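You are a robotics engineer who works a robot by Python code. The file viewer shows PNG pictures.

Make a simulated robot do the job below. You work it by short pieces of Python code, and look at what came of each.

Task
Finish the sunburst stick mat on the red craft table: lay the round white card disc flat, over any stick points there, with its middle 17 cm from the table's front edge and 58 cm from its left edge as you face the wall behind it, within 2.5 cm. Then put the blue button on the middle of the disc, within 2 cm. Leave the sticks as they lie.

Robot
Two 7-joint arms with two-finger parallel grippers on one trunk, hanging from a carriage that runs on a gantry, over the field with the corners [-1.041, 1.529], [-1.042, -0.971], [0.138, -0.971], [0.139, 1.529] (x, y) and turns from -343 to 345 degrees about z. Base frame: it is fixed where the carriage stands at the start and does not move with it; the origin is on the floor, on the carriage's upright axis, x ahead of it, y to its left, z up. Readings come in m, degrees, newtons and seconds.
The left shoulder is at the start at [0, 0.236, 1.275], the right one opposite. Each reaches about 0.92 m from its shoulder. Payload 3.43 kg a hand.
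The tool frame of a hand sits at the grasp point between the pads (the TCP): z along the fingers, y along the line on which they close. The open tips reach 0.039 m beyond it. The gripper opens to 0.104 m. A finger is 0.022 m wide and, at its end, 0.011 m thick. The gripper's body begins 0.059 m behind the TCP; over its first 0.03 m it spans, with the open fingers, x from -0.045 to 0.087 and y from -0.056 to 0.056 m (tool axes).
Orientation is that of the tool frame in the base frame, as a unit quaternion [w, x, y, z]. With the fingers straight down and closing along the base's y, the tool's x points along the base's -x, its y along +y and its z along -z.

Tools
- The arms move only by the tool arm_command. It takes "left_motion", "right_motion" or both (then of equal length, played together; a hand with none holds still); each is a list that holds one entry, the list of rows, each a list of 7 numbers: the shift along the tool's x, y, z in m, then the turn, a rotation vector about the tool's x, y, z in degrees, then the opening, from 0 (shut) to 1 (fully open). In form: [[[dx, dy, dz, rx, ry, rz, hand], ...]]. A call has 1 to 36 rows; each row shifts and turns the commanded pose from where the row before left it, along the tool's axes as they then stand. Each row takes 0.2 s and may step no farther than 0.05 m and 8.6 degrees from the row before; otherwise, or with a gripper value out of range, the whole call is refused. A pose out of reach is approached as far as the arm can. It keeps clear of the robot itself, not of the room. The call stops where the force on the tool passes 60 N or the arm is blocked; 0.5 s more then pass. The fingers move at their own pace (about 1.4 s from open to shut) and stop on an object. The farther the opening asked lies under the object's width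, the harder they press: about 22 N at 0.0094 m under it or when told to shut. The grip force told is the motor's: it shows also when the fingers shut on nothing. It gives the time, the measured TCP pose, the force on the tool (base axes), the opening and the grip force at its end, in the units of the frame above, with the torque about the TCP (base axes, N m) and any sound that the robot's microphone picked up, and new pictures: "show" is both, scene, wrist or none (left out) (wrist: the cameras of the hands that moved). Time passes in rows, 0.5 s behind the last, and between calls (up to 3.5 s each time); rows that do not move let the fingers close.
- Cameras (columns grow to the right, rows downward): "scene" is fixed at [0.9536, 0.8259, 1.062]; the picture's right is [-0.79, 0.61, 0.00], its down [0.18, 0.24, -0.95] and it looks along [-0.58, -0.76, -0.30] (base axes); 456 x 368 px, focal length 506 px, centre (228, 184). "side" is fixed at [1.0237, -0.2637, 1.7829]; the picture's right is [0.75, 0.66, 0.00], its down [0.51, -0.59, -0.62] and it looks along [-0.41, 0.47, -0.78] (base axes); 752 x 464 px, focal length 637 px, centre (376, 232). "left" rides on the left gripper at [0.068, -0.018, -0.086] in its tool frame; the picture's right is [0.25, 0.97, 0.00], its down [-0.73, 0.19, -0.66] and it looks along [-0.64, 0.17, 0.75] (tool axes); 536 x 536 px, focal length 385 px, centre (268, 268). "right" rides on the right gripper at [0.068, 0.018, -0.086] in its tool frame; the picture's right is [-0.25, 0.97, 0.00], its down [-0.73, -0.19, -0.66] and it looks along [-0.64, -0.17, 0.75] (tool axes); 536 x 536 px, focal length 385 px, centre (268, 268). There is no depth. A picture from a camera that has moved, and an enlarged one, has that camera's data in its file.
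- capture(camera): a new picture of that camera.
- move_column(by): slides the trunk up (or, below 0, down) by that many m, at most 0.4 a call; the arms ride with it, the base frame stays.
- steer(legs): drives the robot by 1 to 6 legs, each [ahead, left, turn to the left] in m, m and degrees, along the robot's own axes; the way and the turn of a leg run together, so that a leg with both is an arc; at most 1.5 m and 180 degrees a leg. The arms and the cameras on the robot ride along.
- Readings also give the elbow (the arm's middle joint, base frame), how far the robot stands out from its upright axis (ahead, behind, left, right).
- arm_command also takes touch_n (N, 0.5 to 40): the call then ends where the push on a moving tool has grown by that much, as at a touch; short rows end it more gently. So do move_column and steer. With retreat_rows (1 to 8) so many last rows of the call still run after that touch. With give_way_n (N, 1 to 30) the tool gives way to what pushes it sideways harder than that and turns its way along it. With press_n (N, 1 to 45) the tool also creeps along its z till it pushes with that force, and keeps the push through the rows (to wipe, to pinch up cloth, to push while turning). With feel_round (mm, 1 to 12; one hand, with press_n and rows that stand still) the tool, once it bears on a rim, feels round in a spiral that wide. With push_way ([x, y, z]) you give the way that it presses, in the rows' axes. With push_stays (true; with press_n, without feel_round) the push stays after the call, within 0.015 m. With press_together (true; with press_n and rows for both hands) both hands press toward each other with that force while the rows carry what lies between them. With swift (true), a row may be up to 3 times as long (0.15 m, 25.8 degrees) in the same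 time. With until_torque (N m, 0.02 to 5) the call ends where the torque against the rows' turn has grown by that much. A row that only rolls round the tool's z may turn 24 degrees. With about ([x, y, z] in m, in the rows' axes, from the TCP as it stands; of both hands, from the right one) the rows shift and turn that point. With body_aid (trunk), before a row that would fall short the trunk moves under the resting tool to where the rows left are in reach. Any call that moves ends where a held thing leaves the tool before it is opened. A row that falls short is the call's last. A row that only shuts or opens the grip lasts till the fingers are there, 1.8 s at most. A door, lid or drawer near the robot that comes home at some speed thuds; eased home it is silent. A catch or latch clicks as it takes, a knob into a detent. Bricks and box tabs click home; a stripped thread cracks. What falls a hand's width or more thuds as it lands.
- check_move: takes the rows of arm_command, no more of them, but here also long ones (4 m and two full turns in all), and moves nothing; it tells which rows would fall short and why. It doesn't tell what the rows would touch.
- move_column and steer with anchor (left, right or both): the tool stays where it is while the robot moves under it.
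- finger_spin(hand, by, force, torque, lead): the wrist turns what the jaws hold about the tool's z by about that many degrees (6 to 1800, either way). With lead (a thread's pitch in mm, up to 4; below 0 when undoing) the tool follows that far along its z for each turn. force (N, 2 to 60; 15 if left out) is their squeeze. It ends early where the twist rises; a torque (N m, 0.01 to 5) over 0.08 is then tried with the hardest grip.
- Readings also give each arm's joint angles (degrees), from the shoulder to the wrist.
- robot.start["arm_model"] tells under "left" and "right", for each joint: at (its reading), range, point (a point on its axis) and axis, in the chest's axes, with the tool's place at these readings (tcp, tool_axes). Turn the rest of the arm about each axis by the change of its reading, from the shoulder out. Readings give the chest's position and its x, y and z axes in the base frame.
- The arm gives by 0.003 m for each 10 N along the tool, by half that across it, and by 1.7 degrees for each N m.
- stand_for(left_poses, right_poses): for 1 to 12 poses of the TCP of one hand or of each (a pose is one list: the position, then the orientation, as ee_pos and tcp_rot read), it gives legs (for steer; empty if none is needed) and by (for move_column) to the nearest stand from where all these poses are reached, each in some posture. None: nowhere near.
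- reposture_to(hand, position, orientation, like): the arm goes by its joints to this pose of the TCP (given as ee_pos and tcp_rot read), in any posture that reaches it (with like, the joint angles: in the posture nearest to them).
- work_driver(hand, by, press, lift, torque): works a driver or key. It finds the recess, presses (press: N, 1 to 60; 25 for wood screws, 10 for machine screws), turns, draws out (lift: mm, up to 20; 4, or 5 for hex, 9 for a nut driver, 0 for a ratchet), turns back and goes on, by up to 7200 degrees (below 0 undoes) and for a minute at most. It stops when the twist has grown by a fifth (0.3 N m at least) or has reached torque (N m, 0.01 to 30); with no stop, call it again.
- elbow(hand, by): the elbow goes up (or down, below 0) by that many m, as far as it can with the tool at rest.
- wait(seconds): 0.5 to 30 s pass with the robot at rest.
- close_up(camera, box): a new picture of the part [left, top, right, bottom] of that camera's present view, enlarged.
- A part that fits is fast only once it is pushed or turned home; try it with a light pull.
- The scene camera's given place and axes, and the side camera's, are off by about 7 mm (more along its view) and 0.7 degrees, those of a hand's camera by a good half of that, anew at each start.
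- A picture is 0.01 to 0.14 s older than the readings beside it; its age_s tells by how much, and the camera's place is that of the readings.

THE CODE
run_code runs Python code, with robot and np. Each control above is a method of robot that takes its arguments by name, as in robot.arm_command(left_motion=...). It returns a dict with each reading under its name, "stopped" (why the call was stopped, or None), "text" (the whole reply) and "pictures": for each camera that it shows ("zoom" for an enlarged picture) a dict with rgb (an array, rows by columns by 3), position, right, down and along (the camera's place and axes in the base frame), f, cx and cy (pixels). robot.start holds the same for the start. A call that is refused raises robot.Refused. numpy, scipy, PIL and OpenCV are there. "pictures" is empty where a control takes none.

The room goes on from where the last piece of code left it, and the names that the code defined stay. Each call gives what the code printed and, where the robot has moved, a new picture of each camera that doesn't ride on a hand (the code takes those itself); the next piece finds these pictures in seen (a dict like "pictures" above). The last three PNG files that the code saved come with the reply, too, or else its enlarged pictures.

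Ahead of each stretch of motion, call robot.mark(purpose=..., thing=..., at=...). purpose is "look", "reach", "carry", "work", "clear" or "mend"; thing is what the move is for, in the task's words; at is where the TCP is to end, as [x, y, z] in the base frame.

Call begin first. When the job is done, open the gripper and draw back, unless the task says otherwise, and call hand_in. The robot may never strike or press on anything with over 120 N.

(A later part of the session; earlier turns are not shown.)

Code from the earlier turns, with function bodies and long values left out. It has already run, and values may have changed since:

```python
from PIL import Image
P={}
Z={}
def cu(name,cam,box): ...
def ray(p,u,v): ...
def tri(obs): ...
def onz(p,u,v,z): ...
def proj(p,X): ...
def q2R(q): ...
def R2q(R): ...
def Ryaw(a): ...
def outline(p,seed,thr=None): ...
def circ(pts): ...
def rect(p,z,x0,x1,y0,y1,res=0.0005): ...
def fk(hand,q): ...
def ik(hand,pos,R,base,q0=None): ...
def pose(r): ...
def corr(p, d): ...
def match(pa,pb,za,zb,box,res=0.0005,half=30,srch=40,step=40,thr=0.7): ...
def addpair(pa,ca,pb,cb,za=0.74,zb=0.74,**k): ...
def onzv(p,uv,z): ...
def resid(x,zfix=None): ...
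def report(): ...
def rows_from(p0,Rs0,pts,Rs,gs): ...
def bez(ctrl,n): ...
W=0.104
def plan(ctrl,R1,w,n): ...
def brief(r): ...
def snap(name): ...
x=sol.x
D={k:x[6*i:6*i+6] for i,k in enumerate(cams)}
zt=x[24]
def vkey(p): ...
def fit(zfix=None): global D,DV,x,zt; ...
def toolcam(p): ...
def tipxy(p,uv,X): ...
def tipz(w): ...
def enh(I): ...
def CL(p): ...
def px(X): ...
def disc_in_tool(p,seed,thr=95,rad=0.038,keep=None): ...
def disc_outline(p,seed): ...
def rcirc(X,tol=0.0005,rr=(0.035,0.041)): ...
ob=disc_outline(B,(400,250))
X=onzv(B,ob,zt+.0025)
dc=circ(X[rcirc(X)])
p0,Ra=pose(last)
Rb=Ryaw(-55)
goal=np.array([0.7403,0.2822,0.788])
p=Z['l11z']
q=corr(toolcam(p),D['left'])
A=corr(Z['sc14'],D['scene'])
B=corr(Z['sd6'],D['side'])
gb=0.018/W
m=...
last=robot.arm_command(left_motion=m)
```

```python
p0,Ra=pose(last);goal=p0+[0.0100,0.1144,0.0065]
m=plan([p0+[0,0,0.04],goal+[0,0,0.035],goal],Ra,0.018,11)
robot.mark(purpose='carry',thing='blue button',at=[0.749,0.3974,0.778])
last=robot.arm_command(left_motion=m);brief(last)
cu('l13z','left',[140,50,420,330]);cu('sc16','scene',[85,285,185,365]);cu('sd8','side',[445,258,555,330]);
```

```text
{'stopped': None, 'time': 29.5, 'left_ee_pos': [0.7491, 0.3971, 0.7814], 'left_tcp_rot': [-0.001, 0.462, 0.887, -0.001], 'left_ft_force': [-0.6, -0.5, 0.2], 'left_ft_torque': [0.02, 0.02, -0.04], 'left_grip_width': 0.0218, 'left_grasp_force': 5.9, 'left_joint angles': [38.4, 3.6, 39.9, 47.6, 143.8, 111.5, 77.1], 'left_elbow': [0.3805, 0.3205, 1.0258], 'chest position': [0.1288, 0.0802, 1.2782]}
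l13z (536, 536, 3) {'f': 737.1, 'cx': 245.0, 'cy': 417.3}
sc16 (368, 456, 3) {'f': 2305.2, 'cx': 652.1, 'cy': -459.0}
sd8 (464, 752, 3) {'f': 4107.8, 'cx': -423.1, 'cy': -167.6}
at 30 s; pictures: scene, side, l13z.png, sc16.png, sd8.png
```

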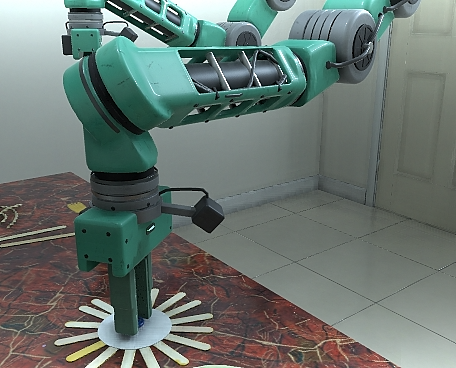

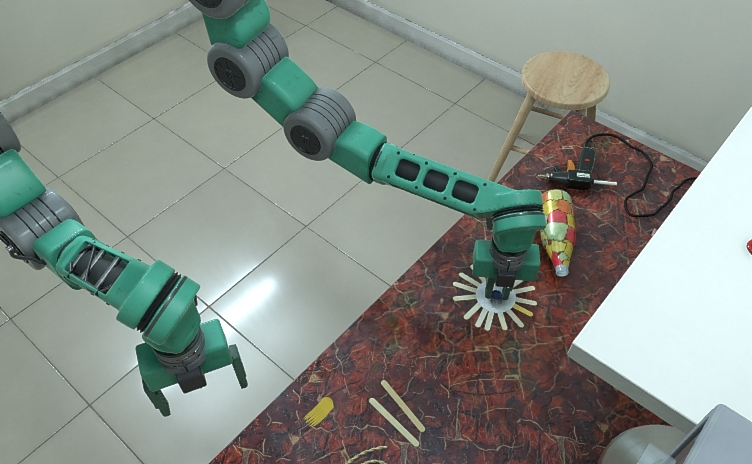

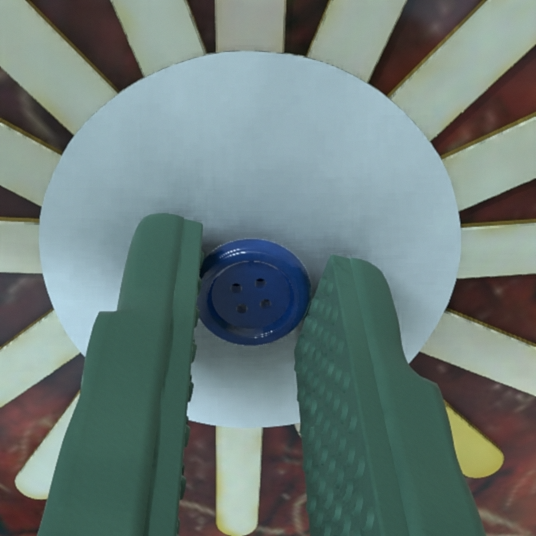

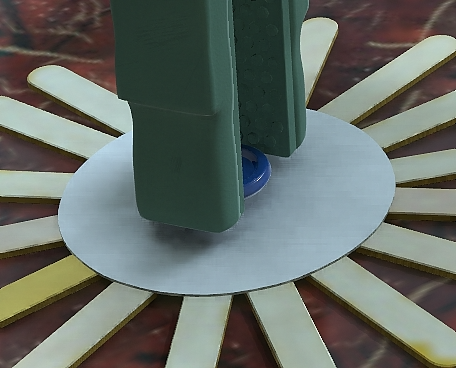

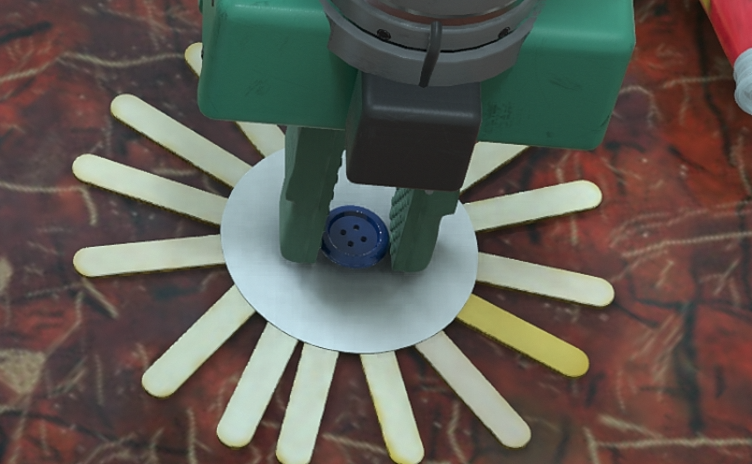

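```python
A0,B0,A,B=[corr(Z[n],D[k]) for n,k in(('sc15','scene'),('sd7','side'),('sc16','scene'),('sd8','side'))]
print('finger corner at grasp',tri([(A0,95,265),(B0,389,338)]),'now',tri([(A,141,218),(B,424,271)]))
print('button',onz(B,353.5,236,0.7566),onz(B0,324,303,0.750))
```

```text
finger corner at grasp (array([0.7622, 0.2868, 0.7487]), [0.0, 0.0]) now (array([0.7732, 0.401 , 0.7547]), [0.0, 0.0])
button [0.75092857 0.39651728 0.7566    ] [0.7393265  0.28291321 0.75      ]
at 30 s; pictures: none, as the robot has not moved
```

```python
p0,Ra=pose(last)
pts=[p0+np.array([-0.001,0.0008,-0.0031])*u for u in (0.45,0.8,1)]
robot.mark(purpose='carry',thing='blue button',at=[float(v) for v in pts[-1]])
last=robot.arm_command(left_motion=rows_from(p0,Ra,pts,[Ra]*3,[gb]*3),touch_n=3);brief(last)
p0,Ra=pose(last);end=np.array([0.63,0.36,0.95])
pts=[p0+[0,0,h] for h in (0,0.0005,0.0035,0.010)]
bz,_=bez([pts[-1],pts[-1]+[0,0,0.11],end],9);pts+=list(bz[1:])
gs=[0.026/W]*5+[1.0]*(len(pts)-5)
m=rows_from(p0,Ra,pts,[Ra]*len(pts),gs);print(robot.check_move(left_motion=m)['text'])
robot.mark(purpose='clear',thing='blue button',at=[float(v) for v in end])
last=robot.arm_command(left_motion=m);brief(last)
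cu('fin1','side',[375,245,545,365]);cu('fin2','scene',[40,225,230,368]);cu('fin3','side',[445,258,555,330])
B=corr(Z['fin3'],D['side']);X=onzv(B,disc_outline(B,(350,320)),zt+.0025);dc=circ(X[rcirc(X)])
im=B['rgb'].astype(int);v,u=np.nonzero(im[...,2]-im[...,0]>55);k=(abs(u-350)<120)&(abs(v-245)<110)
bc=onz(B,u[k].mean()+.5,v[k].mean()+.5,zt+.0045)
print('disc',dc,'from front',dc[0][0]-0.5812,'from left',0.9775-dc[0][1],'button off',np.linalg.norm(bc[:2]-dc[0]))
now=robot.capture(camera='side')['pictures']['side']['rgb']
Image.fromarray(np.clip(abs(now.astype(int)-P['side']['rgb'])*2,0,255).astype(np.uint8)).save('diff.png')
Image.fromarray(Z['fin2']['rgb']).save('a.png');Image.fromarray(Z['fin1']['rgb']).save('b.png')
```

```text
{'stopped': None, 'time': 30.3, 'left_ee_pos': [0.7481, 0.3972, 0.778], 'left_tcp_rot': [-0.001, 0.461, 0.887, -0.002], 'left_ft_force': [-0.4, -0.4, -0.2], 'left_ft_torque': [-0.03, 0.01, -0.01], 'left_grip_width': 0.0218, 'left_grasp_force': 5.8, 'left_joint angles': [38.5, 3.5, 39.7, 47.7, 144.0, 111.1, 77.2], 'left_elbow': [0.3779, 0.3248, 1.0275], 'chest position': [0.1289, 0.0802, 1.2782]}
every row is in reach
{'stopped': None, 'time': 33.6, 'left_ee_pos': [0.6289, 0.3609, 0.9491], 'left_tcp_rot': [0.0, 0.461, 0.887, -0.002], 'left_ft_force': [0.2, -0.2, -0.2], 'left_ft_torque': [-0.03, -0.01, -0.02], 'left_grip_width': 0.1038, 'left_grasp_force': 0.1, 'left_joint angles': [37.0, -36.4, 78.2, 71.3, 118.9, 149.3, 53.7], 'left_elbow': [0.2731, 0.2988, 1.0518], 'chest position': [0.1293, 0.0807, 1.277]}
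fin1 (464, 752, 3) {'f': 2464.7, 'cx': 51.2, 'cy': -50.3}
fin2 (368, 456, 3) {'f': 1213.3, 'cx': 451.2, 'cy': -73.6}
fin3 (464, 752, 3) {'f': 4107.8, 'cx': -423.1, 'cy': -167.6}
disc (array([0.74985032, 0.39747066]), np.float64(0.03779978386992781), np.float64(0.00021201075804671006)) from front 0.1686503173520375 from left 0.580029337135169 button off 0.0005559747292731107
at 34 s; pictures: scene, side, diff.png, a.png, b.png
```

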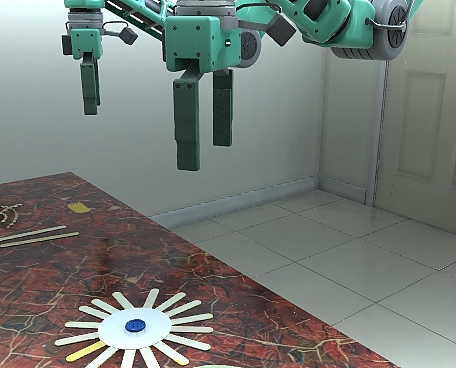

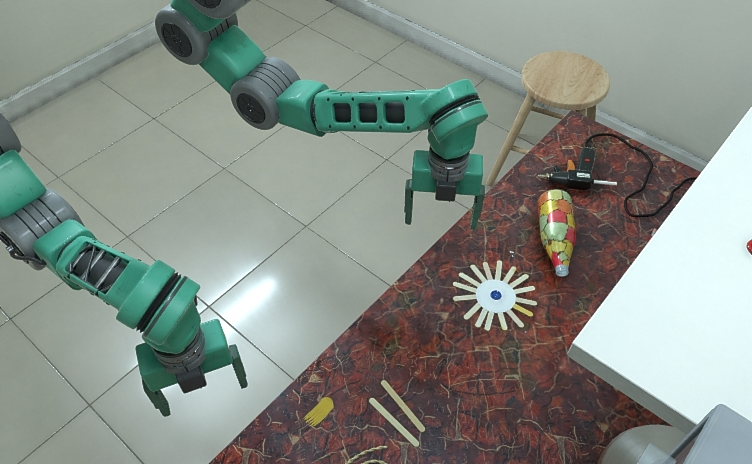

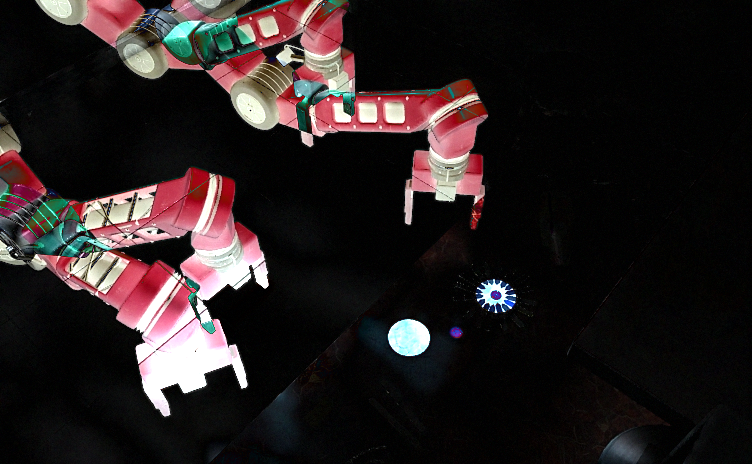

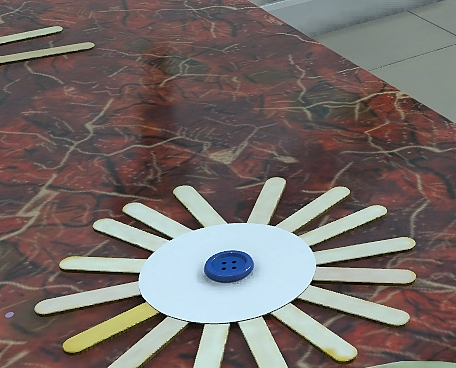

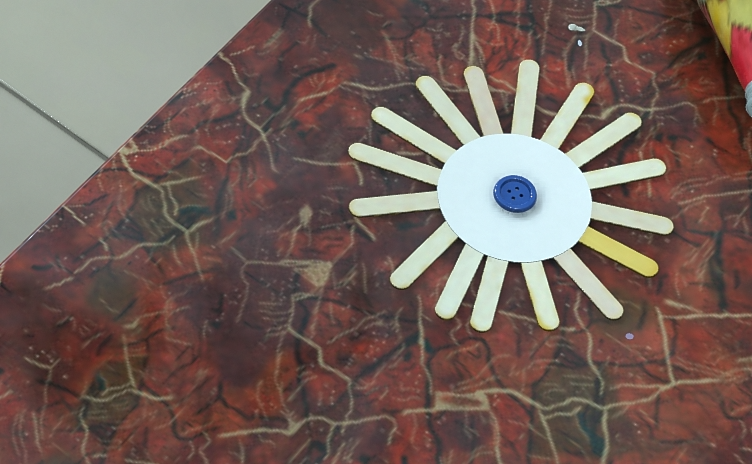

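Request:
hand_in()

```text
Handed in.
```

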